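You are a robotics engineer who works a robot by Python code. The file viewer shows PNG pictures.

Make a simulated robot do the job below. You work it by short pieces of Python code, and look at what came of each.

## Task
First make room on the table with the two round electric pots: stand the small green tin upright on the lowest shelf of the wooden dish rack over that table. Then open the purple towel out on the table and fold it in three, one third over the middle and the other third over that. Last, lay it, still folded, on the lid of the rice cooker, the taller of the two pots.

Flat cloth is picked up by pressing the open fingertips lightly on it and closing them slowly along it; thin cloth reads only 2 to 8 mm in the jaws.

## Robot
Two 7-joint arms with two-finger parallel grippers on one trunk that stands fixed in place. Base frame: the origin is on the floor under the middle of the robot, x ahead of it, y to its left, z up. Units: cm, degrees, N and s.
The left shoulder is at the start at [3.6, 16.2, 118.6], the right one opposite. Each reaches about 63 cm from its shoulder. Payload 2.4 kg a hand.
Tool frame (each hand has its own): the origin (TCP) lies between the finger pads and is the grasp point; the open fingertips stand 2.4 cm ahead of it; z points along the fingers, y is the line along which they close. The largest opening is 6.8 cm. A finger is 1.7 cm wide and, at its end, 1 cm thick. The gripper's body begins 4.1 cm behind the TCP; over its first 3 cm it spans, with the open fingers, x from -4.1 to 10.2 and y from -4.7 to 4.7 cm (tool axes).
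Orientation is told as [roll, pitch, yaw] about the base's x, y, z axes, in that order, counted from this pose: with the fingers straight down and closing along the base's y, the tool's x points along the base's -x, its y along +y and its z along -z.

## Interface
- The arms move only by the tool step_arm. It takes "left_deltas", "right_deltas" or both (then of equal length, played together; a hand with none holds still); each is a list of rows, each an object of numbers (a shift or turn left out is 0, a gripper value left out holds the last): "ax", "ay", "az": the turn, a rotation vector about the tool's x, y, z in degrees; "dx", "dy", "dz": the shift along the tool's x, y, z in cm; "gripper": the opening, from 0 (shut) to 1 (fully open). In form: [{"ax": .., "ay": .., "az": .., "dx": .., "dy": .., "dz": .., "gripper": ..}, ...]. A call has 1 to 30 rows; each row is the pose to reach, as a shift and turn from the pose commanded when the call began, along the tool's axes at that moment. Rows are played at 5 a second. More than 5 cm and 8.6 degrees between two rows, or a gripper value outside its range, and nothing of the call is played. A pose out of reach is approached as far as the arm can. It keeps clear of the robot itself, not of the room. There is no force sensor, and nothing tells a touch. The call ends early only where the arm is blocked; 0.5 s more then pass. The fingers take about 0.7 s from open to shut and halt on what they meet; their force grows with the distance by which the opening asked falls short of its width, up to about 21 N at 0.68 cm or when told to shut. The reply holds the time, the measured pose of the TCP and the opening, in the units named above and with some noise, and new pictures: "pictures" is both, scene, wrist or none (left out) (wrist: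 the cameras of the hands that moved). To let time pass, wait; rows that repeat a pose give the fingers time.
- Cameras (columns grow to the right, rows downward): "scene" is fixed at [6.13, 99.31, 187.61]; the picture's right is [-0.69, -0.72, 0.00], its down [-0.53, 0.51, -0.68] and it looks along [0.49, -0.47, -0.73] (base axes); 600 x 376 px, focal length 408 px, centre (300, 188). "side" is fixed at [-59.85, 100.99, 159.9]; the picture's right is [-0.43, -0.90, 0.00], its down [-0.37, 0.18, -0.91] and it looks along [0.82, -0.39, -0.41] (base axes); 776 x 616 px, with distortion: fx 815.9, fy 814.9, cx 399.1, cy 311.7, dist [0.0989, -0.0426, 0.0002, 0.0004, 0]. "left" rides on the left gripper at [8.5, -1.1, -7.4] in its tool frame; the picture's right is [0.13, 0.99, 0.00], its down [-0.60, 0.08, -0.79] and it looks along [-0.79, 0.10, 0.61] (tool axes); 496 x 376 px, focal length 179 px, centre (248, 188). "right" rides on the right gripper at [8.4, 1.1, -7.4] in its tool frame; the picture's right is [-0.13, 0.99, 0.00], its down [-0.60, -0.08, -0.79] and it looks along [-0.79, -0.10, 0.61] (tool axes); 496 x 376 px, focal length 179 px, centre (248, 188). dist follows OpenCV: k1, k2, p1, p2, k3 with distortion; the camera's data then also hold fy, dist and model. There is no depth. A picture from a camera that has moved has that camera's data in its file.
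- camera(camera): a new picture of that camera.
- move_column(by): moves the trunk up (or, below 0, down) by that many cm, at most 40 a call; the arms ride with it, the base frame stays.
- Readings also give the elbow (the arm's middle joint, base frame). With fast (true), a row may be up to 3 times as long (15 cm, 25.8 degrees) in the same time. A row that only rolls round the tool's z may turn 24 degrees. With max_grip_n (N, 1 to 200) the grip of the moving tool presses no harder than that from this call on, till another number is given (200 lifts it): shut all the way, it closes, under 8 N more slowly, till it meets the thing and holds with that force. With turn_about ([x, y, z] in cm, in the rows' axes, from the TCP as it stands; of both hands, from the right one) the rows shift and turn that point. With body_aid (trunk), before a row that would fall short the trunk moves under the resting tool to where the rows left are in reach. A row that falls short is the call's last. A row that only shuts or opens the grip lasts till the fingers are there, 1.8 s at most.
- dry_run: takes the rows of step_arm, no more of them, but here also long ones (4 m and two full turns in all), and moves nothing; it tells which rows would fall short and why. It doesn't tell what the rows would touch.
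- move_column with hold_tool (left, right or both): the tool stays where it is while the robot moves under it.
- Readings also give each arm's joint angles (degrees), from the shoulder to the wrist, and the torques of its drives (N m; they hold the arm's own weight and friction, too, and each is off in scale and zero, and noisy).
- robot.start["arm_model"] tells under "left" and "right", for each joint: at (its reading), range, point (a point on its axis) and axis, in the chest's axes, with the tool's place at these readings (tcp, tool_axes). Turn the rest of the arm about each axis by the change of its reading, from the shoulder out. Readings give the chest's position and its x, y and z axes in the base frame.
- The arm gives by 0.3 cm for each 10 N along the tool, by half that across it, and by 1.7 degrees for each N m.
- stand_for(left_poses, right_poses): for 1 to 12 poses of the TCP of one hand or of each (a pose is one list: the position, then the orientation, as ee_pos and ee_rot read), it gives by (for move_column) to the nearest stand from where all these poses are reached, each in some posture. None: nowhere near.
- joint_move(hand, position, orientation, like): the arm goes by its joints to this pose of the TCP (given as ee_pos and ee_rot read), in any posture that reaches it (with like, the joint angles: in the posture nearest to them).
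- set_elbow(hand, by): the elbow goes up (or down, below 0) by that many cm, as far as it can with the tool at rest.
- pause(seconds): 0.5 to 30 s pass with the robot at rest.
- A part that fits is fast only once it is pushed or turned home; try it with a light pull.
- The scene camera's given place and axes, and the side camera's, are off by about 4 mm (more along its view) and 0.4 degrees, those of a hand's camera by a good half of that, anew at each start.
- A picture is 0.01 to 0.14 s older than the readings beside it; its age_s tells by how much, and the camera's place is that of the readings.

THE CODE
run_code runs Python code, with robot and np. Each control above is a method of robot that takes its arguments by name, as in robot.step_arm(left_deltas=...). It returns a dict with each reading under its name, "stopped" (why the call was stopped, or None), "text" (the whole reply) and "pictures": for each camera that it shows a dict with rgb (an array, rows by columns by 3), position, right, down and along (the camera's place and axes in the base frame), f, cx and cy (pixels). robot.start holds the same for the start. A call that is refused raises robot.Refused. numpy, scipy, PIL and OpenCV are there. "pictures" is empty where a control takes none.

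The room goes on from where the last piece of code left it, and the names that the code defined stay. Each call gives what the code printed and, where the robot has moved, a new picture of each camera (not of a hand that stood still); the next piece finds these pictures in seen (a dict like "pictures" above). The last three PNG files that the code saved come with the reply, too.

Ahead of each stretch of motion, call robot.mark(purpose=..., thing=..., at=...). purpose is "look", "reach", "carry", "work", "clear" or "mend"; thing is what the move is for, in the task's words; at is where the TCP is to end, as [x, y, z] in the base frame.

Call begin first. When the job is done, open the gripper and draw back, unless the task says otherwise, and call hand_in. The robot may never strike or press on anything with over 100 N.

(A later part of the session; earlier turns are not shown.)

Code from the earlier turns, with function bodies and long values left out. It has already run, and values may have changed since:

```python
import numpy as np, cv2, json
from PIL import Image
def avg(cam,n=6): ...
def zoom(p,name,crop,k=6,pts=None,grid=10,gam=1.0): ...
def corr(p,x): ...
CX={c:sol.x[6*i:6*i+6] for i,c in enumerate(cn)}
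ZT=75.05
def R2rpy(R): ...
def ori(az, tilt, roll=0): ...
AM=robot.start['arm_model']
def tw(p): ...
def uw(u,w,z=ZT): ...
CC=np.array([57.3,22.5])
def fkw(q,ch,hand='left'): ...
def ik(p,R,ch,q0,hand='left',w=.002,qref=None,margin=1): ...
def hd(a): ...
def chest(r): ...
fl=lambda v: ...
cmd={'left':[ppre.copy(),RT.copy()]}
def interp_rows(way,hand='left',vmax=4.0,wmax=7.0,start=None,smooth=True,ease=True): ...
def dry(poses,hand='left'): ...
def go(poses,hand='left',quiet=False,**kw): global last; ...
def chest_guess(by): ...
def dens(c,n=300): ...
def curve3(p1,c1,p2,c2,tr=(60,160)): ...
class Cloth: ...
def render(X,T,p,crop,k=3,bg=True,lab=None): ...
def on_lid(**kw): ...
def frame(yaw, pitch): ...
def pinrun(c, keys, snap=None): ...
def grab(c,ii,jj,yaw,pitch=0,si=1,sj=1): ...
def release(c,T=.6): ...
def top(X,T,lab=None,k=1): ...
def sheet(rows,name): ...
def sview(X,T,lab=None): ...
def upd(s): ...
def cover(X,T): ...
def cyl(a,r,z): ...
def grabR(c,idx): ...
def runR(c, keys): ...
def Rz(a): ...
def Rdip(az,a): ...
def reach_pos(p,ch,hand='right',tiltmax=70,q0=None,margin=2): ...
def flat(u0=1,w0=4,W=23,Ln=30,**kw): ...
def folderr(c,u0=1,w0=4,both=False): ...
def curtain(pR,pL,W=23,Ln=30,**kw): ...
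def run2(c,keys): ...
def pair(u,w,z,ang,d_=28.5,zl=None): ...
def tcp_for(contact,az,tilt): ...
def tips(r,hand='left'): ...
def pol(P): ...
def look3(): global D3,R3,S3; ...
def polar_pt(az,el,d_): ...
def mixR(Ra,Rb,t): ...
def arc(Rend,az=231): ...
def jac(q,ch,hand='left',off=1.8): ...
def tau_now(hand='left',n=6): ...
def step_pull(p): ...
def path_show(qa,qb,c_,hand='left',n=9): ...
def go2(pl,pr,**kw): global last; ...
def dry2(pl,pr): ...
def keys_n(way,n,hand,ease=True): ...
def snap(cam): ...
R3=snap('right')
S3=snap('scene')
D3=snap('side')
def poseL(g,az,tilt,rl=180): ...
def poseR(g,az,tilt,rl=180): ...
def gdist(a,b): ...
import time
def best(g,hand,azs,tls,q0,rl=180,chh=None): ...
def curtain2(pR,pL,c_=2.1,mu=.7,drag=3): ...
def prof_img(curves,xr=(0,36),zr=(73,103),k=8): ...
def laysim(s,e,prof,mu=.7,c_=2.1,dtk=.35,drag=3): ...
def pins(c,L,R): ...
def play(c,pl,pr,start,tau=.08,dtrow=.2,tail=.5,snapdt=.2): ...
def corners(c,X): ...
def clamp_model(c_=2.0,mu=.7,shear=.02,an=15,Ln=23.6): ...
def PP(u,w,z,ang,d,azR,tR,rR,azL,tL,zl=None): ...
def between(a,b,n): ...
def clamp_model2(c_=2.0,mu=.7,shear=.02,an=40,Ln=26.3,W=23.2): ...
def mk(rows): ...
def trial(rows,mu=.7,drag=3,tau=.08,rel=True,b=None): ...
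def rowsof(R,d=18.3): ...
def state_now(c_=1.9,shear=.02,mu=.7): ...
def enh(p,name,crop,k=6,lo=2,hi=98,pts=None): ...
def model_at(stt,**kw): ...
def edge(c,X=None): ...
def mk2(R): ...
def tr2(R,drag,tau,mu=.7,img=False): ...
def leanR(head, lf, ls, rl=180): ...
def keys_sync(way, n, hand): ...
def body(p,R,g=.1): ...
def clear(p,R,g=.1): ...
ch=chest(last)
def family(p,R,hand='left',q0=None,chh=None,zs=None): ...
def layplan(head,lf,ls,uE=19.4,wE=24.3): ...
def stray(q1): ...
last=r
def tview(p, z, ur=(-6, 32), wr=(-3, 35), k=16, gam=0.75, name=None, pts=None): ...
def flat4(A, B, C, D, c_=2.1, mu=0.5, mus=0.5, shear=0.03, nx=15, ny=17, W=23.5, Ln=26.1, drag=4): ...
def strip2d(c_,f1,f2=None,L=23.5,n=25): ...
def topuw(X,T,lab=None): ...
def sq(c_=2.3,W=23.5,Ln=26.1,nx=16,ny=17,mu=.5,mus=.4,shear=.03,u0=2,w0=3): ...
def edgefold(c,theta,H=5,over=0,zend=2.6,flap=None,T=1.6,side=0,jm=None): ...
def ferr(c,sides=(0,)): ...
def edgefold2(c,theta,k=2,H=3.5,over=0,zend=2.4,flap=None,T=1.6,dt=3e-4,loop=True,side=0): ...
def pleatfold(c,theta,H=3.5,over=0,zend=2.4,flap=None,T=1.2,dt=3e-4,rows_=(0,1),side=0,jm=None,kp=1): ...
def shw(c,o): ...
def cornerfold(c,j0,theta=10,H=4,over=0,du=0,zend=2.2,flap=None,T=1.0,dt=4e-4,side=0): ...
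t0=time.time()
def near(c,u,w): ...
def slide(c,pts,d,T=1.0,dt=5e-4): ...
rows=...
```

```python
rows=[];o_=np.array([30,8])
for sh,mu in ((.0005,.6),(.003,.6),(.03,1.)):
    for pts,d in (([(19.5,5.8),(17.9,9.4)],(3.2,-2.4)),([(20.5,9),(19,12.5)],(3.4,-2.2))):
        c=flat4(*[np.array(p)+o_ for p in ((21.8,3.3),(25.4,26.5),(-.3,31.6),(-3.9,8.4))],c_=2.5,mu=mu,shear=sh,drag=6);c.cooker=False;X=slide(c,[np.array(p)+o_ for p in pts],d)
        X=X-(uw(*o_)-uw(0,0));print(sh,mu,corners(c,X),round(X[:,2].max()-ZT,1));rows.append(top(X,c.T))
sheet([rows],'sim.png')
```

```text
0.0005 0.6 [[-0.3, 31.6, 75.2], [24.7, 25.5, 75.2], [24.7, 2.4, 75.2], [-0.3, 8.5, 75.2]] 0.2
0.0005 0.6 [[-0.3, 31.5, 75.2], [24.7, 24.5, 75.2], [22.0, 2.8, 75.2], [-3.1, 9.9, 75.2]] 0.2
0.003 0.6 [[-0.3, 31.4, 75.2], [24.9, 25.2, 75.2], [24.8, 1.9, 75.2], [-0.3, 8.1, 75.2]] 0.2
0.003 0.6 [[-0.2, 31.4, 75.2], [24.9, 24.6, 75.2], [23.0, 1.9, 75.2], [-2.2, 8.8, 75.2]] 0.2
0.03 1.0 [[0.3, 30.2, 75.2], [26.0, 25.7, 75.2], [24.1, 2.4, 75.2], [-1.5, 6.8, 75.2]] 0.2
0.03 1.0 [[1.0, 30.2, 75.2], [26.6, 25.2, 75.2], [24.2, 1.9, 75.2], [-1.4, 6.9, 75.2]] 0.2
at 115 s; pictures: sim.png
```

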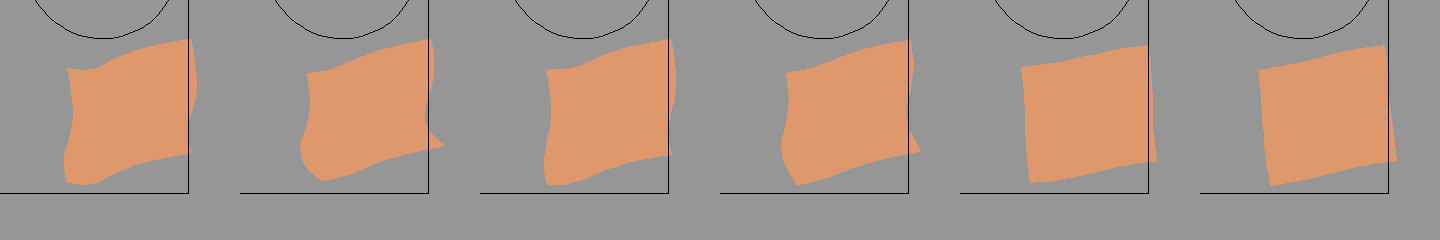

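```python
cen=uw(20.0,9.3,ZT+.12);Rs=ori(20,38,180);pc=tcp_for(cen,20,38)
print(np.round(pc,1),clear(pc,Rs,.7),np.round(tw(body(pc,Rs,.7)[0]),1).tolist())
way=[(pc+[1.2,-1.5,5.5],mixR(cmd['left'][1],Rs,.85),.7,2.5),(pc+[0,0,1.6],Rs,.7,2.0),(pc,Rs,.7,.7)]
pl=interp_rows(way,'left',vmax=3,wmax=7);print(len(pl),dry(pl))
e=hd(51);p2=[(pc+e*x,Rs,.7) for x in (.5,1.4,2.5,3.5,4.0)]+[(pc+e*4+[0,0,z],Rs,.7) for z in (1,3)]
print(dry(pl+p2))
q=np.array(last['left_joint angles'])
for a in (pl+p2)[::2]:
    q,e_,ea=ik(a[0],a[1],ch,q,'left');print(np.round(q),round(e_,2))
```

```text
[32.1 50.2 77.6] {'tipz': np.float64(0.12), 'bodyz': np.float64(4.2), 'cook': np.float64(18.3), 'xmax': np.float64(37.0)} [[21.0, 7.1], [21.4, 6.2], [22.2, 7.7], [22.6, 6.8], [19.0, 11.5], [18.6, 12.4], [20.2, 12.0], [19.8, 12.9]]
12 every row is in reach
every row is in reach
[  5.  75.  -0.  75. -83.  48. -57.] 0.0
[-11.  73.  13.  80. -91.  43. -40.] 0.0
[ -19.   69.   20.   84. -101.   41.  -22.] 0.0
[ -20.   65.   20.   84. -112.   41.   -6.] 0.0
[ -15.   61.   15.   77. -115.   39.   -2.] 0.0
[ -11.   58.   12.   73. -117.   37.   -2.] 0.0
[  -7.   57.   10.   69. -115.   37.   -5.] 0.0
[   3.   56.    6.   59. -112.   39.  -14.] 0.0
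[  12.   55.    4.   50. -110.   40.  -22.] 0.0
[   7.   59.    7.   59. -111.   43.  -14.] 0.0
at 115 s; pictures: scene, side
```

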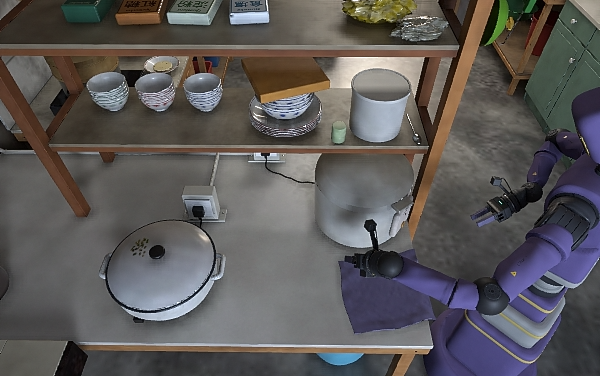

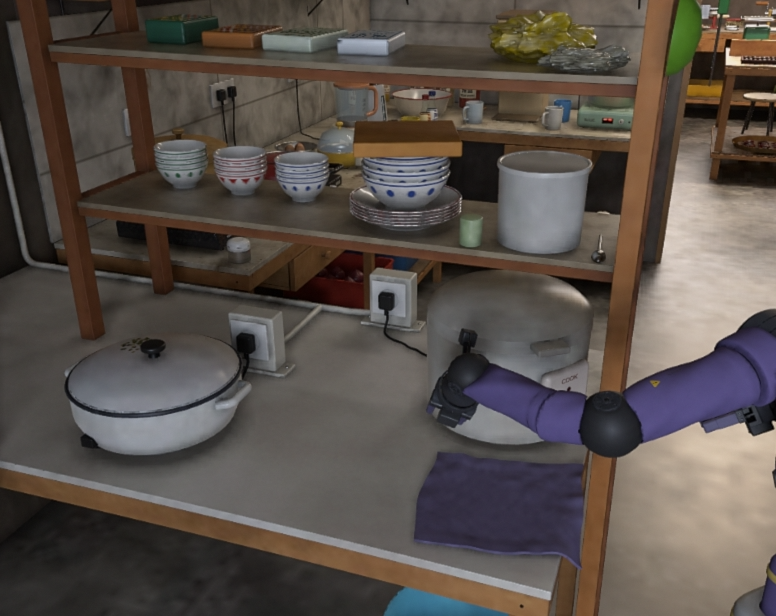

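```python
robot.mark(purpose='reach',thing='purple towel: near corner A, to draw it fully onto the table',at=list(np.round(pc,1)))
r=go(pl,'left');print(np.round(tips(r)[:,2]-ZT,2))
```

```text
t 117.6 pos [32.0, 50.34, 77.79] err [-0.06  0.1   0.21] 0.4 w 4.79 q [-13.0, 64.2, 3.9, 72.7, -111.8, 29.7, 2.7] tau [1.37, 7.88, 2.31, 0.79, 0.07, 0.07, 0.03] elbow [3.62, 37.69, 100.01] chest [2.75, 0.06, 110.7] stopped None
[0.34 0.34 1.39 1.39 0.32 0.32 1.38 1.37]
at 118 s; pictures: scene, left, side
```

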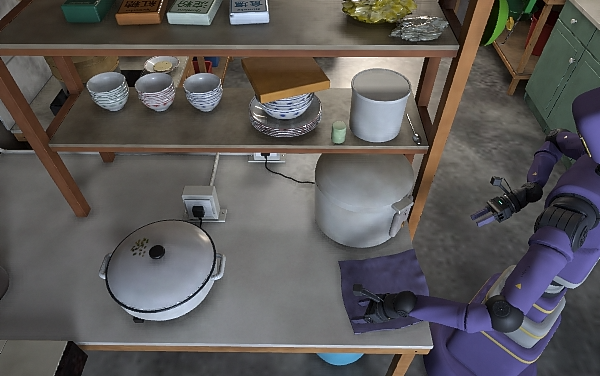

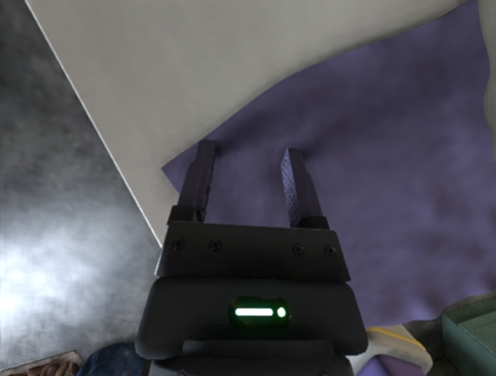

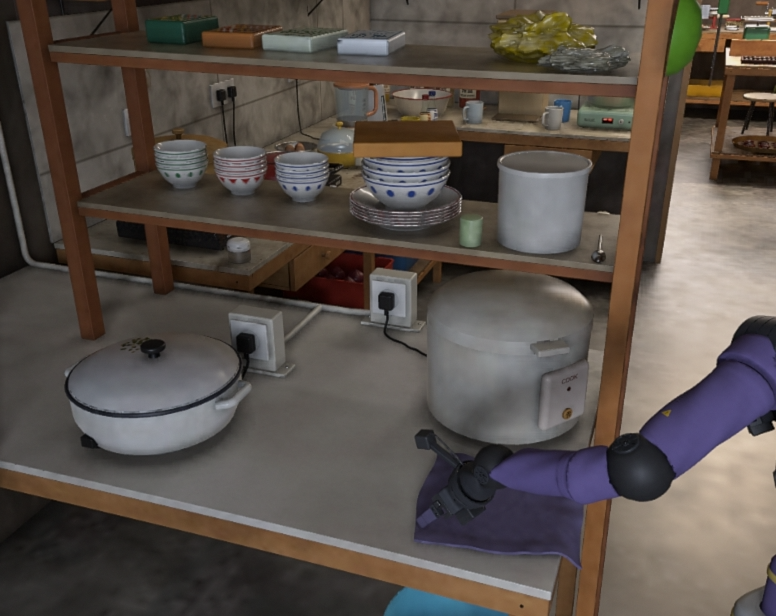

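```python
p2=[(pc+e*x,Rs,.7) for x in (.4,1.2,2.2,3.2,3.8,4.0)]+[(pc+e*4+[0,0,1.2],Rs,.7),(pc+e*3+[0,0,3.5],Rs,.7),(pc+e*1.5+[0,-1,5.5],Rs,.7)]
robot.mark(purpose='work',thing='purple towel: draw it fully onto the table, flat',at=list(np.round(pc+e*4,1)))
r=go(p2,'left')
look3(); L3=corr(avg('left',3),CX['L'])
Image.fromarray(np.hstack([tview(S3,ZT+.3),tview(D3,ZT+.3),tview(L3,ZT+.3)])).save('t.png')
zoom(R3,'r.png',(110,0,290,130),k=6,gam=.6)
```

```text
t 119.9 pos [33.07, 50.51, 83.05] err [ 0.07  0.1  -0.03] 0.2 w 4.79 q [-23.7, 72.6, 14.4, 80.5, -109.8, 33.9, 10.3] tau [2.41, 9.97, 4.67, 0.7, 0.0, -0.62, 0.05] elbow [3.72, 39.35, 103.86] chest [2.86, 0.13, 110.88] stopped None
at 120 s; pictures: scene, left, side, t.png, r.png
```

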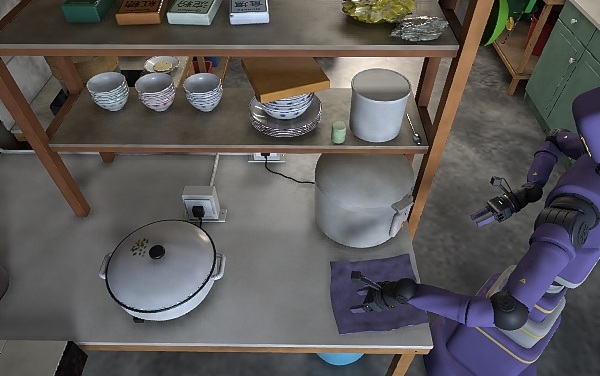

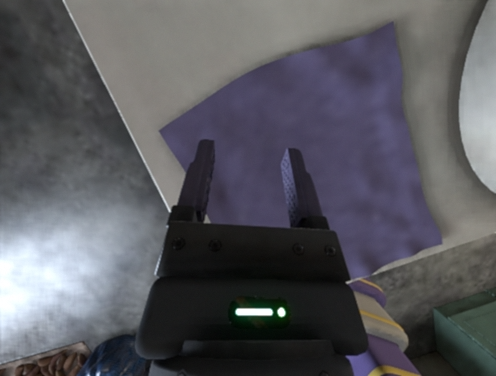

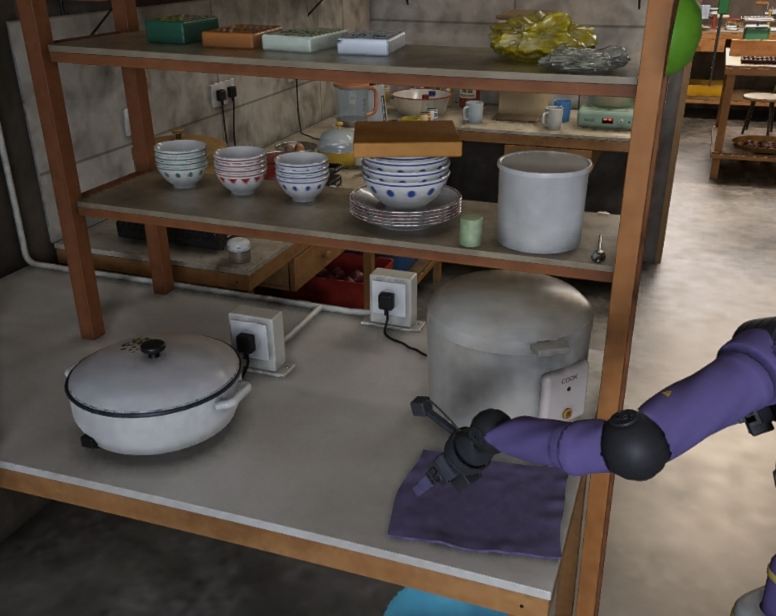

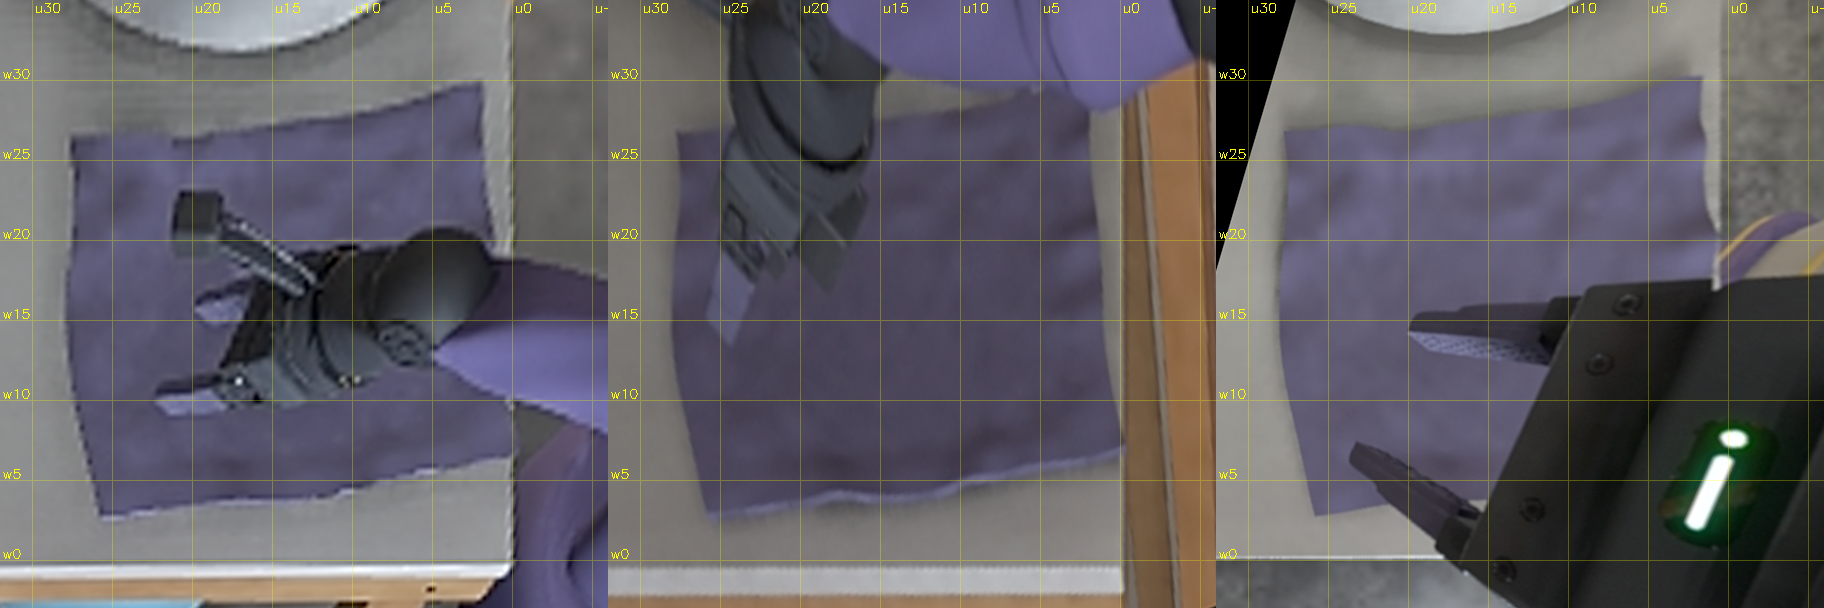

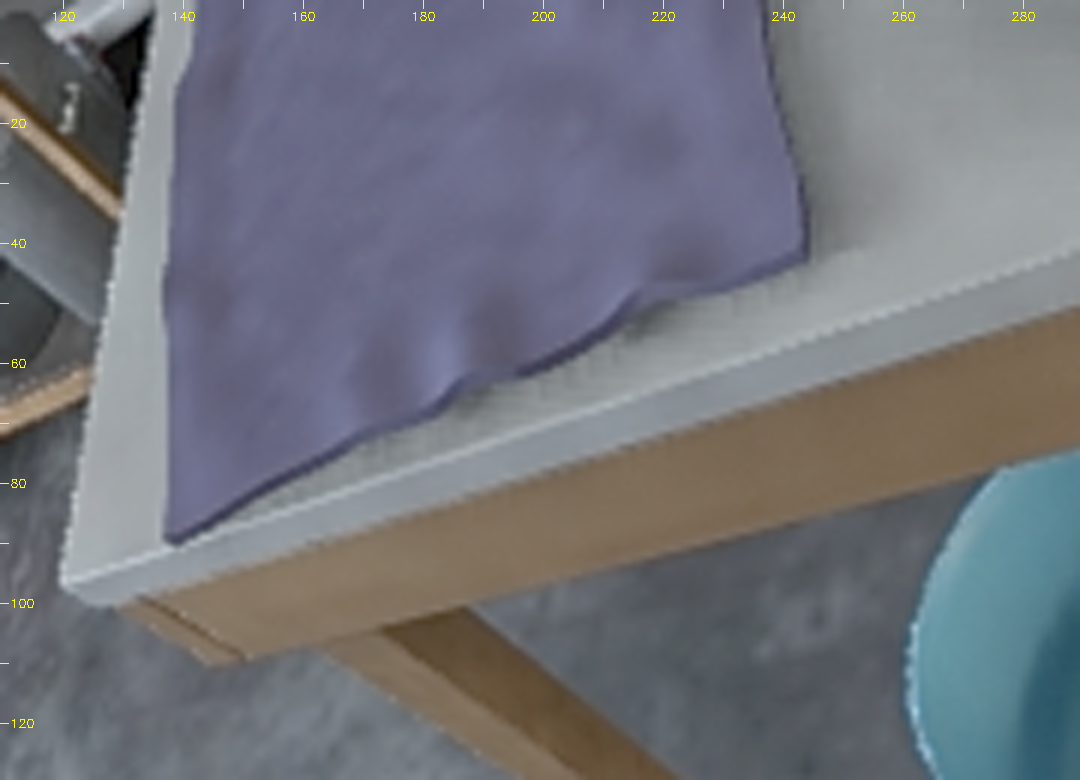

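```python
def RU(tau,head=50.,lf=0): return leanR(head-90,lf,tau)
def at_tip(P,R,y=0): return np.array(P)-R@np.array([0,y,2.4])   # TCP for a point on the fingertips' line
R1=RU(45);print(R1[:,1],R1[:,2],R1[:,0])
pc0=at_tip(uw(3.5,18.1,ZT+.15),R1,-3.4);pc1=at_tip(uw(.15,17.6,ZT+.15),R1,-3.4)
print(np.round(pc0,1),np.round(np.c_[tw(body(pc0,R1,1)[0]),body(pc0,R1,1)[0][:,2]],1).tolist())
print(np.round(np.c_[tw(body(pc0,R1,1)[1]),body(pc0,R1,1)[1][:,2]],1).tolist())
wayA=[(pc0+[2.5,4.5,9],mixR(cmd['left'][1],R1,.7),.9,3.3),(pc0+[-.5,-.5,5.8],R1,1,2.8),(pc0+[0,0,1.5],R1,1,2.0),(pc0,R1,1,.7)]
pa=interp_rows(wayA,'left',vmax=3.3,wmax=7.5);print(len(pa),dry(pa))
print([round(float(body(a[0],a[1],a[2])[0][:,2].min()-ZT),1) for a in pa],[np.round(tw(body(a[0],a[1],a[2])[0][6]),1).tolist() for a in pa])
R2=RU(55,48);pg=at_tip(uw(-.5,17.7,ZT+.45),R2)
pb=[(pc0+(pc1-pc0)*f,R1,1) for f in (.1,.35,.65,.9,1)]+[(pc1+(pg-pc1)*f,mixR(R1,R2,f),g) for f,g in ((.4,1),(.8,.85),(1,.6),(1,.3),(1,0))]
def foldrows(keys):
    return [(at_tip(uw(u,w,ZT+h),RU(t,hd_)),RU(t,hd_),0,v) for u,w,h,t,hd_,v in keys]
wayF=foldrows([(-3.6,16.4,1.3,40,46,1.6),(-2.5,16.3,3.8,27,45,1.8),(2,16.3,5.6,8,45,2.2),(6.5,16.3,4.6,-10,45,2.2),(9.3,16.3,2.8,-22,45,1.6)])
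pf=interp_rows(wayF,'left',start=(pg,R2),vmax=2,wmax=6.5);print(len(pf))
print(dry(pa[::2]+pb+pf))
q=np.array(last['left_joint angles'])
for a in (pa+pb+pf)[::3]:
    q,e_,ea=ik(a[0],a[1],ch,q,'left');T,A,pts=fkw(q,ch,'left');print(np.round(q),round(e_,2),np.round(pts[3]),np.round(pts[5]))
```

```text
[-0.45 -0.54 -0.71] [ 0.45  0.54 -0.71] [ 0.77 -0.64  0.  ]
[24.7 29.5 74.5] [[3.4, 17.3, 75.2], [4.1, 17.2, 75.9], [3.6, 18.9, 75.2], [4.3, 18.9, 75.9], [-1.4, 17.7, 70.4], [-2.1, 17.7, 69.7], [-1.2, 19.4, 70.4], [-1.9, 19.4, 69.7]]
[[-0.4, 15.9, 80.7], [-2.5, 16.1, 82.8], [-7.0, 16.5, 74.1], [-9.1, 16.7, 76.2], [0.1, 20.9, 80.7], [-2.1, 21.1, 82.8], [-6.6, 21.5, 74.1], [-8.7, 21.7, 76.2], [-4.1, 14.7, 81.2], [-6.2, 14.8, 83.3], [-7.6, 15.0, 77.7], [-9.7, 15.1, 79.8]]
14 left hand would fall short: row 7, 8, 9, 10, 11, 12, 13, 14 (row 7: joint 5 at its end (1 is at the shoulder); short by 1.2 cm and 4.0 degrees; another posture of the arm reaches the last pose; with body_aid the robot looks for a place from which the rows are in reach)
[5.3, 5.0, 4.7, 4.5, 4.3, 4.1, 3.9, 2.9, 1.3, -0.3, -2.5, -4.1, -4.8, -5.4] [[18.1, 14.2], [15.5, 15.3], [12.9, 16.4], [10.3, 17.3], [7.9, 18.1], [5.5, 18.8], [3.3, 19.2], [0.6, 19.5], [-1.5, 19.5], [-1.9, 19.4], [-1.4, 19.4], [-1.2, 19.4], [-1.2, 19.4], [-1.2, 19.4]]
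13
left hand would fall short: row 4, 5, 6, 7, 8, 9, 10, 11, 12, 13, 14, 15, 16, 17, 18, 19, 20, 21, 22, 26 (row 4: joint 5 at its end (1 is at the shoulder); short by 1.3 cm and 4.0 degrees; another posture of the arm reaches the last pose; with body_aid the robot looks for a place from which the rows are in reach)
[ -30.   69.   21.   91. -124.   40.   17.] 0.0 [  2.  39. 103.] [23. 44. 96.]
[ -36.   65.   22.  118. -151.   59.   25.] 0.0 [  0.  38. 102.] [21. 34. 97.]
[  11.   87.  -46.  134. -163.   75.   45.] 0.2 [  7.  40. 108.] [20. 26. 97.]
[  89.   57. -146.  133. -163.   94.   64.] 0.43 [ 19.  36. 107.] [18. 19. 92.]
[  81.   50. -146.  120. -163.   88.   70.] 0.46 [ 20.  34. 104.] [19. 19. 87.]
[  78.   47. -146.  120. -163.   90.   73.] 0.49 [ 21.  33. 103.] [18. 19. 86.]
[  75.   44. -146.  123. -163.   95.   77.] 0.51 [ 21.  32. 102.] [16. 17. 86.]
[  75.   42. -146.  123. -163.  106.   78.] 0.8 [ 21.  31. 102.] [16. 17. 86.]
[  78.   47. -146.  129. -163.  103.   75.] 0.89 [ 21.  33. 103.] [15. 17. 88.]
[  95.   79. -146.  142. -163.   78.   42.] 0.34 [ 11.  40. 108.] [16. 22. 95.]
[ 106.   95. -131.  130. -125.   66.    0.] 0.0 [  5.  40. 109.] [22. 29. 99.]
[ 103.   82. -127.   97.  -86.   64.  -32.] 0.0 [ 10.  40. 110.] [29. 37. 99.]
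[  85.   63. -117.   55.  -59.   76.  -62.] 0.0 [ 17.  37. 107.] [35. 43. 95.]
at 120 s; pictures: scene, side
```

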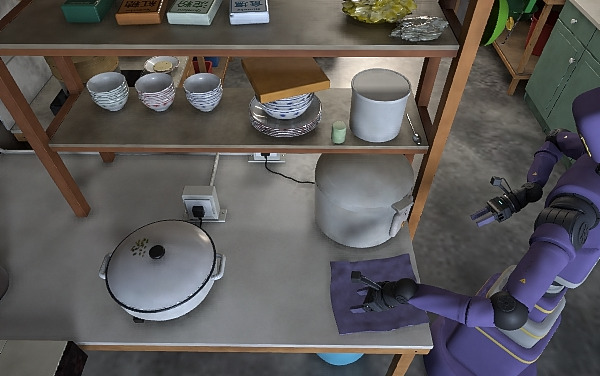

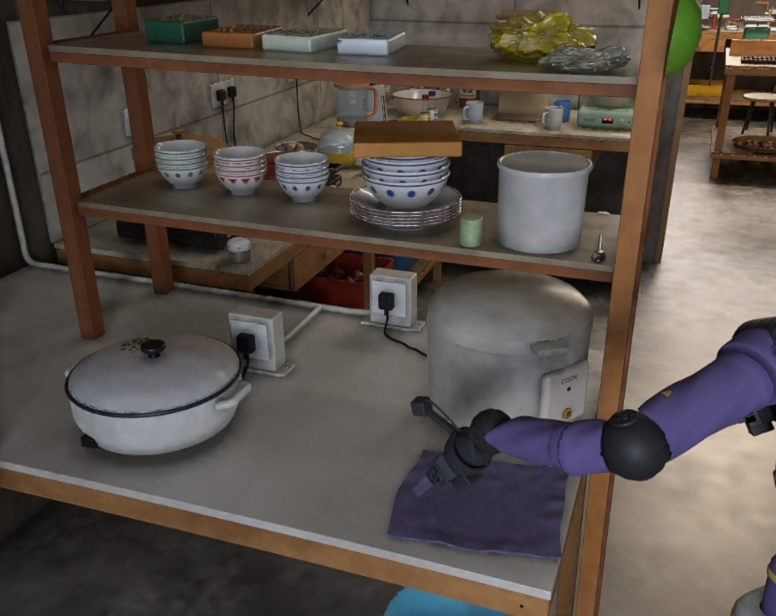

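```python
ch=chest(last)
def fam(p,R,chh=None,n=60,hand='left'):
    chh=chh or ch;rg=np.array(AM[hand]['range']);lo,hi=rg[:,0]+1,rg[:,1]-1;out=[];rng=np.random.default_rng(1)
    for k in range(n):
        q,e,ea=ik(p,R,chh,rng.uniform(lo,hi),hand,w=.0005)
        if e<.05 and ea<.3 and q[1]<88 and abs(q[2])<100:
            T,A,pts=fkw(q,chh,hand);out.append((int(np.sign(q[5])),np.round(pts[3]).astype(int).tolist(),np.round(q).astype(int).tolist()))
    out.sort();return out
for nm,a in (('press',(pc0,R1)),('grip',(pg,R2)),('dragged',wayF[0]),('top',wayF[2]),('end',wayF[-1])):
    print(nm)
    for o in fam(a[0],a[1])[::3]: print('  ',o)
```

```text
press
   (-1, [-5, 16, 88], [-22, -1, 11, 119, -28, -58, 139])
   (-1, [-4, 15, 88], [-22, -4, 14, 119, -27, -56, 135])
   (-1, [-3, 28, 91], [-23, 29, -9, 119, -24, -73, 171])
   (-1, [-1, 8, 89], [-15, -22, 28, 119, -23, -47, 111])
   (-1, [3, 35, 96], [-6, 56, -41, 119, -14, -83, -159])
   (-1, [8, 37, 98], [17, 64, -71, 119, -8, -86, -144])
   (-1, [10, 37, 100], [34, 65, -91, 119, -4, -87, -137])
   (1, [-4, 27, 91], [-23, 28, -8, 119, 156, 72, -10])
grip
   (-1, [-8, 14, 90], [-31, -6, 10, 124, -41, -47, 144])
   (-1, [-7, 11, 90], [-29, -15, 16, 124, -37, -40, 133])
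   (-1, [-7, 25, 91], [-31, 22, -7, 124, -42, -67, 171])
   (-1, [-5, 8, 90], [-26, -22, 21, 124, -33, -36, 123])
   (-1, [1, 34, 95], [-14, 54, -41, 124, -31, -89, -159])
   (-1, [6, 36, 98], [10, 62, -71, 124, -23, -97, -144])
   (-1, [9, 36, 99], [26, 64, -89, 124, -18, -100, -137])
   (1, [-8, 21, 91], [-32, 12, -1, 124, 137, 60, -18])
   (1, [-6, 27, 92], [-30, 28, -12, 124, 139, 71, -4])
dragged
   (-1, [-10, 19, 91], [-36, 6, 9, 137, -19, -67, 139])
   (-1, [-9, 24, 93], [-38, 19, 2, 137, -20, -72, 153])
   (-1, [-6, 8, 91], [-28, -22, 24, 137, -13, -59, 106])
   (-1, [-6, 8, 91], [-28, -22, 24, 137, -13, -59, 106])
   (-1, [3, 38, 100], [-14, 68, -42, 137, -12, -88, -154])
   (-1, [6, 38, 102], [11, 73, -71, 137, -8, -90, -143])
   (-1, [9, 38, 103], [35, 74, -98, 137, -6, -91, -136])
   (1, [-4, 33, 96], [-34, 47, -14, 137, 163, 82, 3])
top
   (-1, [2, 31, 92], [-8, 36, 22, 124, 36, -110, 137])
   (-1, [3, 29, 90], [-5, 29, 24, 124, 30, -114, 130])
   (-1, [21, 10, 94], [48, -22, 74, 124, -44, -102, 48])
   (1, [5, 40, 109], [-65, 86, 42, 124, -117, 65, -7])
end
   (-1, [15, 33, 98], [37, 47, -9, 52, 54, -108, 115])
   (-1, [15, 36, 103], [53, 61, -58, 52, 90, -92, 121])
   (-1, [16, 32, 97], [37, 40, 6, 52, 36, -114, 109])
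   (-1, [16, 36, 103], [58, 62, -68, 52, 95, -89, 121])
   (-1, [25, 24, 102], [74, 13, 98, 52, -83, -95, 67])
   (1, [15, 35, 101], [45, 57, -39, 52, -102, 98, -60])
   (1, [16, 32, 97], [37, 43, 0, 52, -136, 112, -68])
   (1, [22, 25, 97], [53, 17, 59, 52, 144, 114, -102])
at 120 s; pictures: none, as the robot has not moved
```

```python
def RU(tau,head=50.,lf=0): return leanR(head-90,lf,tau,0)     # camera toward the table's front
R1=RU(45);print(R1[:,1],R1[:,0])
pc0=at_tip(uw(3.5,18.1,ZT+.15),R1,3.4);pc1=at_tip(uw(.15,17.6,ZT+.15),R1,3.4)
R2=RU(55,48);pg=at_tip(uw(-.5,17.7,ZT+.45),R2)
pb=[(pc0+(pc1-pc0)*f,R1,1) for f in (.1,.35,.65,.9,1)]+[(pc1+(pg-pc1)*f,mixR(R1,R2,f),g) for f,g in ((.4,1),(.8,.85),(1,.6),(1,.3),(1,0))]
wayF=foldrows([(-3.6,16.4,1.3,40,46,1.6),(-2.5,16.3,3.8,27,45,1.8),(2,16.3,5.6,8,45,2.2),(6.5,16.3,4.6,-10,45,2.2),(9.3,16.3,2.8,-22,45,1.6)])
pf=interp_rows(wayF,'left',start=(pg,R2),vmax=2,wmax=6.5)
ppre=pc0+[-.3,-.3,8.5]
q0=np.array(last['left_joint angles'])
for qs in ([-25,45,-10,135,-10,-75,-5],[-30,65,-15,135,-10,-75,10],[-10,72,-45,135,-5,-80,25]):
    q1,e_,ea=ik(ppre,R1,ch,np.array(qs,float),'left');print('start',np.round(q1),round(e_,2))
    out=[]
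    for t in np.linspace(0,1,9):
        T,A,pts=fkw(q0+(q1-q0)*t,ch,'left');f,b,c_=body(T,A,.7);al=np.vstack([f,b,c_]);on=tw(al)[:,0]>-1
        out.append((np.round(tw(T)).tolist(),round(al[on,2].min()-ZT,1) if on.any() else None,round((np.linalg.norm(al[:,:2]-CC[:2],axis=1)-15.1).min(),1)))
    print(out)
    q=q1
    for a in ([(pc0,R1)]+pb+pf)[::3]+[pf[-1]]:
        q,e_,ea=ik(a[0],a[1],ch,q,'left');T,A,pts=fkw(q,ch,'left');print('   ',np.round(q),round(e_,2),np.round(pts[3]),np.round(pts[5]))
```

```text
[0.45 0.54 0.71] [-0.77  0.64 -0.  ]
start [-23.  44.  -8. 140. -12. -93.  -7.] 0.0
[([20.0, 9.0], np.float64(5.9), np.float64(17.9)), ([18.0, 16.0], np.float64(6.4), np.float64(10.8)), ([16.0, 21.0], np.float64(8.5), np.float64(6.3)), ([14.0, 23.0], np.float64(9.9), np.float64(4.6)), ([13.0, 23.0], np.float64(10.6), np.float64(5.2)), ([12.0, 22.0], np.float64(10.5), np.float64(7.3)), ([9.0, 21.0], np.float64(9.4), np.float64(9.9)), ([5.0, 19.0], np.float64(6.2), np.float64(12.6)), ([-1.0, 18.0], np.float64(4.6), np.float64(15.9))]
    [-20.  38. -17. 119. -22. -76.   0.] 0.0 [-2. 30. 92.] [17. 20. 86.]
    [-24.  37. -18. 122. -26. -78.   2.] 0.0 [-3. 30. 92.] [15. 19. 86.]
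    [-26.  37. -19. 124. -32. -78.   4.] 0.0 [-4. 30. 93.] [14. 18. 86.]
    [-27.  38. -20. 124. -38. -78.   5.] 0.0 [-4. 30. 93.] [14. 19. 86.]
    [-34.  44. -14. 135. -22. -81.   2.] 0.0 [-5. 32. 96.] [12. 20. 90.]
    [-34.  54.   8. 141.  20. -86.  -9.] 0.0 [-2. 36. 98.] [17. 24. 97.]
    [-16.  60.  13. 120.  55. -92. -26.] 0.0 [ 3. 37. 99.] [ 24.  32. 100.]
    [  17.   54.   -2.   83.   62. -105.  -48.] 0.0 [10. 36. 97.] [32. 39. 98.]
    [  38.   48.  -12.   52.   56. -107.  -64.] 0.0 [15. 34. 98.] [35. 43. 95.]
start [-18.  56. -18. 140.  -8. -95.   6.] 0.0
[([20.0, 9.0], np.float64(5.9), np.float64(17.9)), ([18.0, 17.0], np.float64(6.6), np.float64(10.4)), ([16.0, 22.0], np.float64(8.9), np.float64(5.7)), ([14.0, 24.0], np.float64(10.3), np.float64(3.7)), ([13.0, 24.0], np.float64(11.0), np.float64(4.1)), ([12.0, 23.0], np.float64(10.8), np.float64(5.9)), ([9.0, 22.0], np.float64(9.3), np.float64(8.5)), ([5.0, 20.0], np.float64(6.1), np.float64(11.7)), ([-1.0, 18.0], np.float64(4.6), np.float64(15.9))]
    [-15.  47. -27. 119. -18. -80.  10.] 0.0 [ 0. 33. 94.] [17. 20. 86.]
    [-18.  46. -28. 122. -22. -82.  12.] 0.0 [-1. 33. 94.] [15. 19. 86.]
    [-20.  46. -30. 124. -28. -84.  13.] 0.0 [-1. 33. 94.] [14. 18. 86.]
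    [-21.  47. -30. 124. -35. -85.  14.] 0.0 [-1. 33. 94.] [14. 19. 86.]
    [-28.  55. -25. 135. -19. -85.  14.] 0.0 [-2. 35. 97.] [12. 20. 90.]
    [-37.  66.   4. 141.  23. -81.   3.] 0.0 [ -0.  38. 102.] [17. 24. 97.]
    [-21.  70.  11. 120.  61. -82. -20.] 0.0 [  3.  39. 103.] [ 24.  32. 100.]
    [  17.   58.   -7.   83.   67. -101.  -46.] 0.0 [10. 36. 99.] [32. 39. 98.]
    [  39.   50.  -17.   52.   61. -106.  -63.] 0.0 [15. 34. 99.] [35. 43. 95.]
start [ -2.  70. -39. 140.  -2. -97.  23.] 0.0
[([20.0, 9.0], np.float64(5.9), np.float64(17.9)), ([18.0, 17.0], np.float64(6.9), np.float64(9.8)), ([16.0, 23.0], np.float64(9.1), np.float64(4.4)), ([14.0, 26.0], np.float64(10.6), np.float64(2.1)), ([13.0, 27.0], np.float64(11.2), np.float64(2.1)), ([11.0, 26.0], np.float64(11.0), np.float64(3.6)), ([8.0, 24.0], np.float64(8.8), np.float64(6.4)), ([4.0, 22.0], np.float64(5.7), np.float64(10.4)), ([-1.0, 18.0], np.float64(4.6), np.float64(15.9))]
    [ -2.  58. -47. 119. -13. -84.  24.] 0.0 [ 4. 35. 96.] [17. 20. 86.]
    [ -4.  57. -48. 122. -16. -87.  26.] 0.0 [ 4. 35. 96.] [15. 19. 86.]
    [ -6.  57. -50. 124. -22. -90.  27.] 0.0 [ 3. 35. 96.] [14. 18. 86.]
    [ -6.  58. -51. 124. -28. -93.  27.] 0.0 [ 3. 35. 96.] [14. 19. 86.]
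    [ -9.  67. -49. 135. -15. -90.  29.] 0.0 [  3.  37. 100.] [12. 20. 90.]
    [ -2.  89. -41. 141.  23. -71.  27.] 0.0 [  6.  40. 108.] [17. 24. 97.]
    [  7.  93. -33. 120.  70. -61. -10.] 0.0 [  7.  40. 111.] [ 24.  32. 100.]
    [ 28.  71. -33.  83.  83. -87. -42.] 0.0 [ 10.  38. 103.] [32. 39. 98.]
    [ 45.  57. -39.  52.  78. -98. -60.] 0.0 [ 15.  35. 101.] [35. 43. 95.]
at 120 s; pictures: none, as the robot has not moved
```

```python
ppre=pc0+[-.2,-.2,7.0]
q1,e_,ea=ik(ppre,R1,ch,np.array([-25,42,-10,135,-10,-85,-5.]),'left');print(np.round(q1))
out=[]
for t in np.linspace(0,1,13):
    T,A,pts=fkw(q0+(q1-q0)*t,ch,'left');f,b,c_=body(T,A,.7);al=np.vstack([f,b,c_]);on=tw(al)[:,0]>-1
    out.append((float(round(al[on,2].min()-ZT,1)),float(round((np.linalg.norm(al[:,:2]-CC[:2],axis=1)-15.1).min(),1)),float(round(np.linalg.norm(pts[5]-[38.7,26,96.6]),1))))
print(out)
robot.mark(purpose='reach',thing='purple towel: middle of its near edge, for the first fold',at=list(np.round(pc0,1)))
r=robot.joint_move(hand='left',position=list(map(float,ppre)),orientation=list(map(float,R2rpy(R1))),like=list(map(float,q1)));last=r
cmd['left']=[ppre.copy(),R1]
print(r['clock'],r['left_ee_pos'],ppre,r['left_joint angles'],r['left_elbow'],r['stopped'])
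pa=[(pc0+[-.2,-.2,z],R1,g) for z,g in ((6,1),(4.3,1),(2.5,1),(1.1,1),(.35,1))]+[(pc0,R1,1)]
print(dry(pa+pb+pf))
```

```text
[-23.  43. -10. 137. -14. -90.  -6.]
[(5.9, 17.9, 26.0), (5.7, 13.1, 24.5), (6.5, 9.4, 23.1), (7.7, 6.7, 22.0), (8.7, 5.3, 21.0), (9.1, 5.0, 20.3), (9.4, 5.5, 19.9), (9.3, 6.7, 19.7), (8.9, 8.2, 19.8), (7.9, 10.0, 20.2), (5.9, 11.7, 20.9), (3.8, 13.6, 21.7), (3.1, 15.8, 22.7)]
123.2 [24.5, 29.14, 81.61] [24.54 29.28 81.49] [-23.7, 41.8, -9.0, 137.8, -15.1, -90.3, -7.1] [-1.96, 31.96, 93.53] None
every row is in reach
at 123 s; pictures: scene, left, side
```

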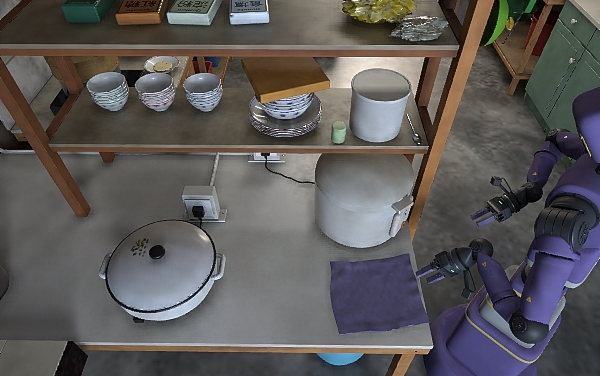

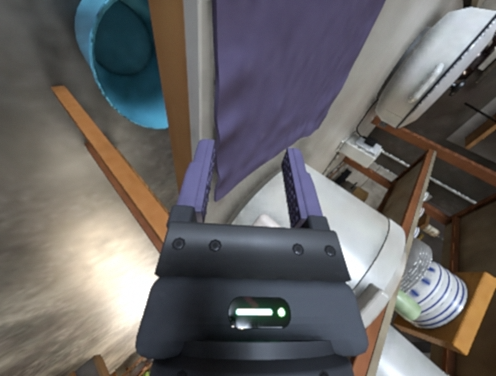

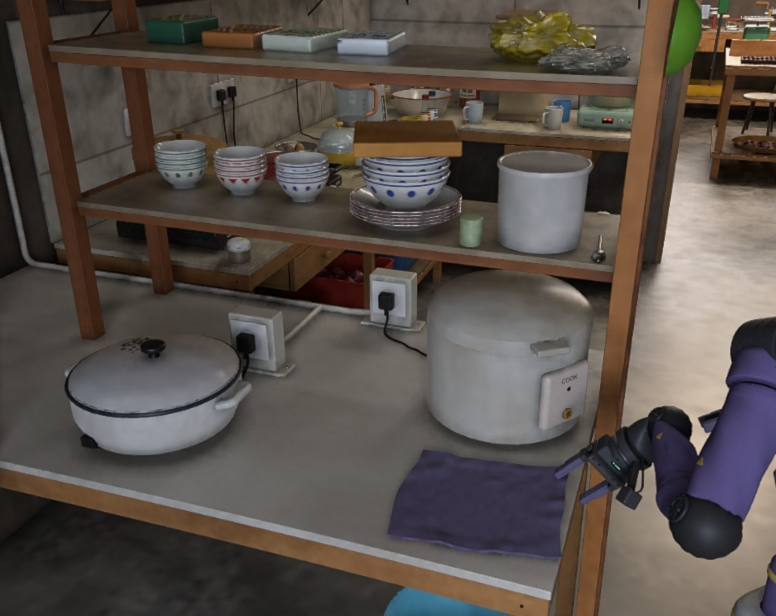

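```python
look3(); L3=corr(avg('left',3),CX['L']);Sopen,Dopen=S3,D3
Image.fromarray(np.hstack([tview(S3,ZT+.3,k=20),tview(D3,ZT+.3,k=20)])).save('t.png')
E=np.array([uw(0,w,z) for z in (ZT,ZT-1.5) for w in range(6,32,2)])
zoom(L3,'l.png',(130,0,350,230),k=5,pts=np.vstack([E,tips(last)]))
```

```text
at 123 s; pictures: t.png, l.png
```

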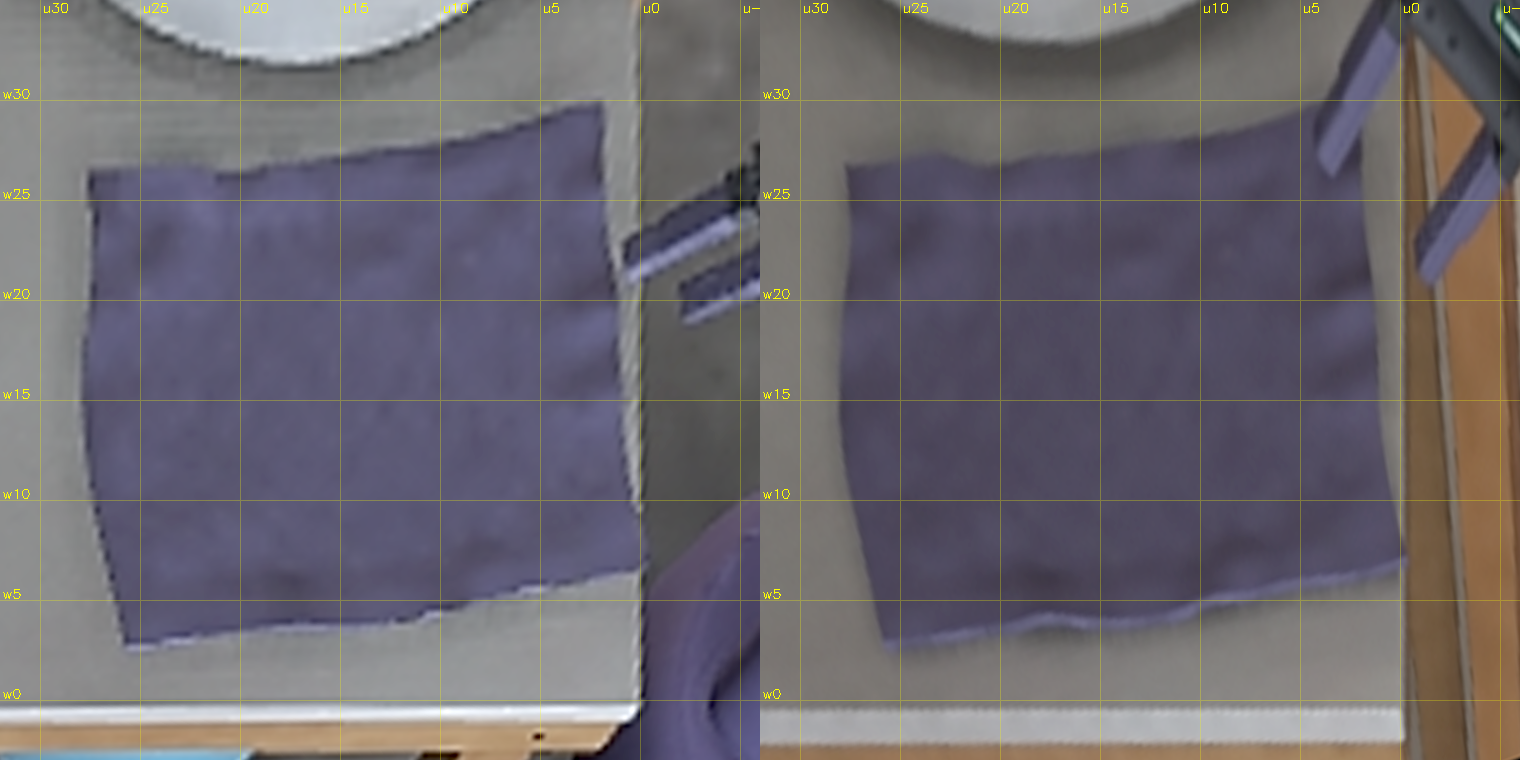

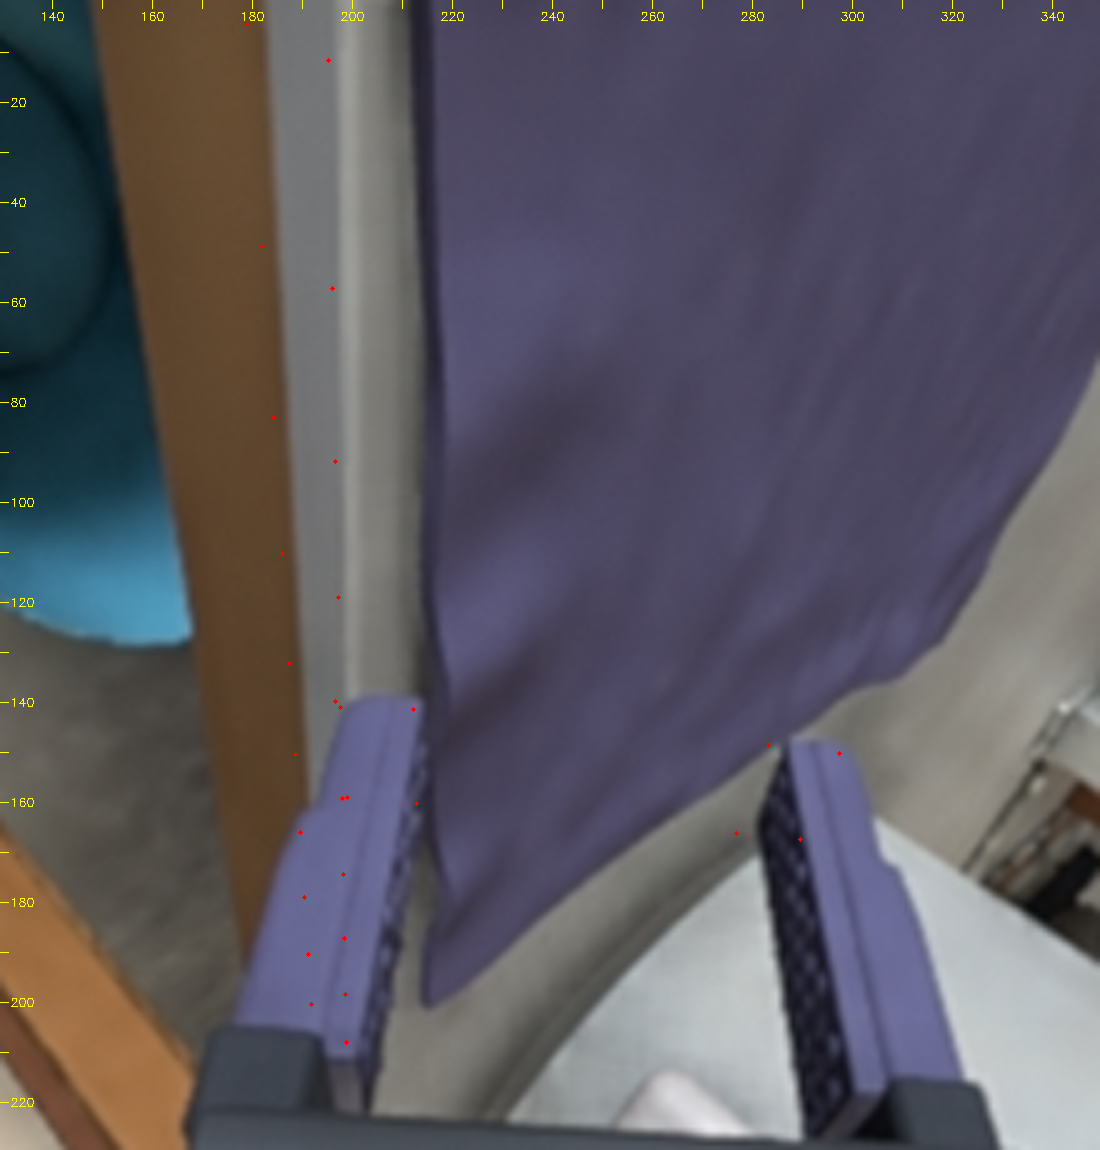

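```python
r=go(pa,'left');print(np.round(np.c_[tw(tips(r)),tips(r)[:,2]-ZT],2).tolist())
```

```text
t 124.7 pos [24.65, 29.33, 74.65] err [-0.09 -0.15  0.16] 0.4 w 6.77 q [-21.4, 36.6, -15.6, 120.0, -23.0, -76.5, -1.1] tau [0.5, 3.53, 1.55, 2.67, -0.08, 0.01, -0.01] elbow [-2.31, 29.88, 91.76] chest [2.82, -0.07, 110.78] stopped None
[[-1.35, 19.41, -4.49], [-2.05, 19.48, -5.21], [-1.51, 17.72, -4.49], [-2.21, 17.78, -5.21], [3.39, 18.98, 0.32], [4.09, 18.92, 1.03], [3.24, 17.29, 0.32], [3.94, 17.22, 1.03]]
at 125 s; pictures: scene, left, side
```

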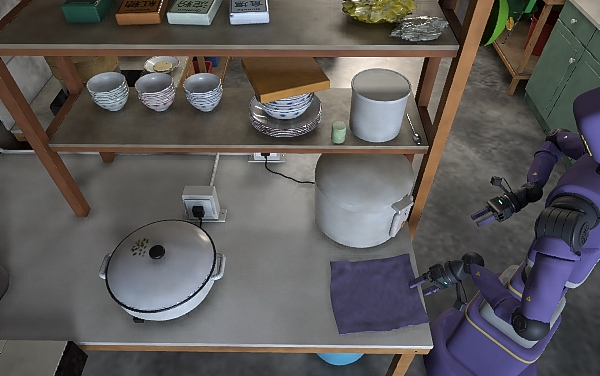

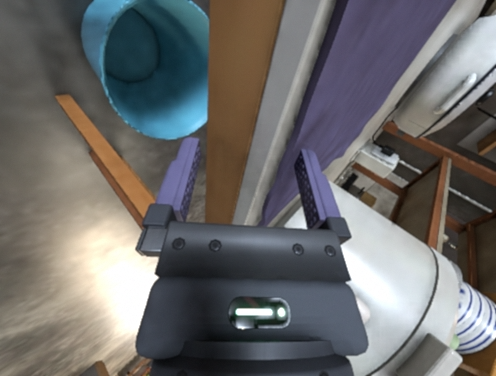

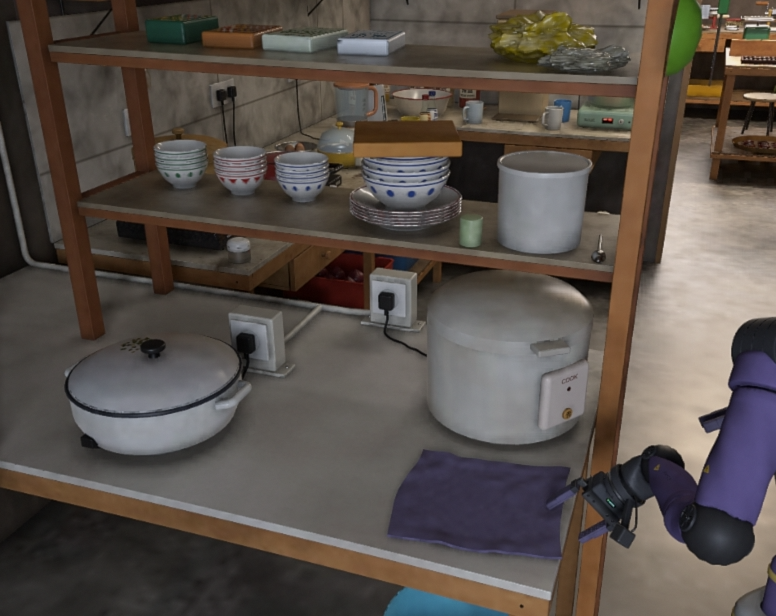

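```python
pc1=at_tip(uw(.25,17.3,ZT+.15),R1,3.4);pg=at_tip(uw(-.45,17.4,ZT+.45),R2)
pb=[(pc0+(pc1-pc0)*f,R1,1) for f in (.1,.35,.65,.9,1)]+[(pc1+(pg-pc1)*f,mixR(R1,R2,f),g) for f,g in ((.35,1),(.75,.9),(1,.55))]
robot.mark(purpose='reach',thing='purple towel: draw the near edge over the rim and take it between the fingers',at=list(np.round(pg,1)))
r=go(pb,'left');print(np.round(np.c_[tw(tips(r)),tips(r)[:,2]-ZT],2).tolist())
look3(); L3=corr(avg('left',3),CX['L'])
Image.fromarray(np.hstack([tview(S3,ZT+.3,k=20),tview(D3,ZT+.3,k=20)])).save('t.png')
zoom(L3,'l.png',(150,20,370,250),k=5,gam=.7)
```

```text
t 126.8 pos [22.66, 28.89, 76.77] err [-0.11  0.02 -0.11] 0.3 w 3.7 q [-29.0, 36.4, -17.4, 125.5, -38.6, -77.0, 3.7] tau [0.04, 2.74, 1.73, 3.98, -0.61, -0.13, 0.05] elbow [-4.59, 29.81, 92.88] chest [2.87, -0.02, 110.78] stopped None
[[-1.54, 18.21, -1.18], [-2.12, 18.24, -1.99], [-1.63, 16.51, -1.18], [-2.21, 16.54, -1.99], [0.59, 18.1, 1.84], [1.17, 18.07, 2.66], [0.5, 16.4, 1.84], [1.08, 16.37, 2.66]]
at 127 s; pictures: scene, left, side, t.png, l.png
```

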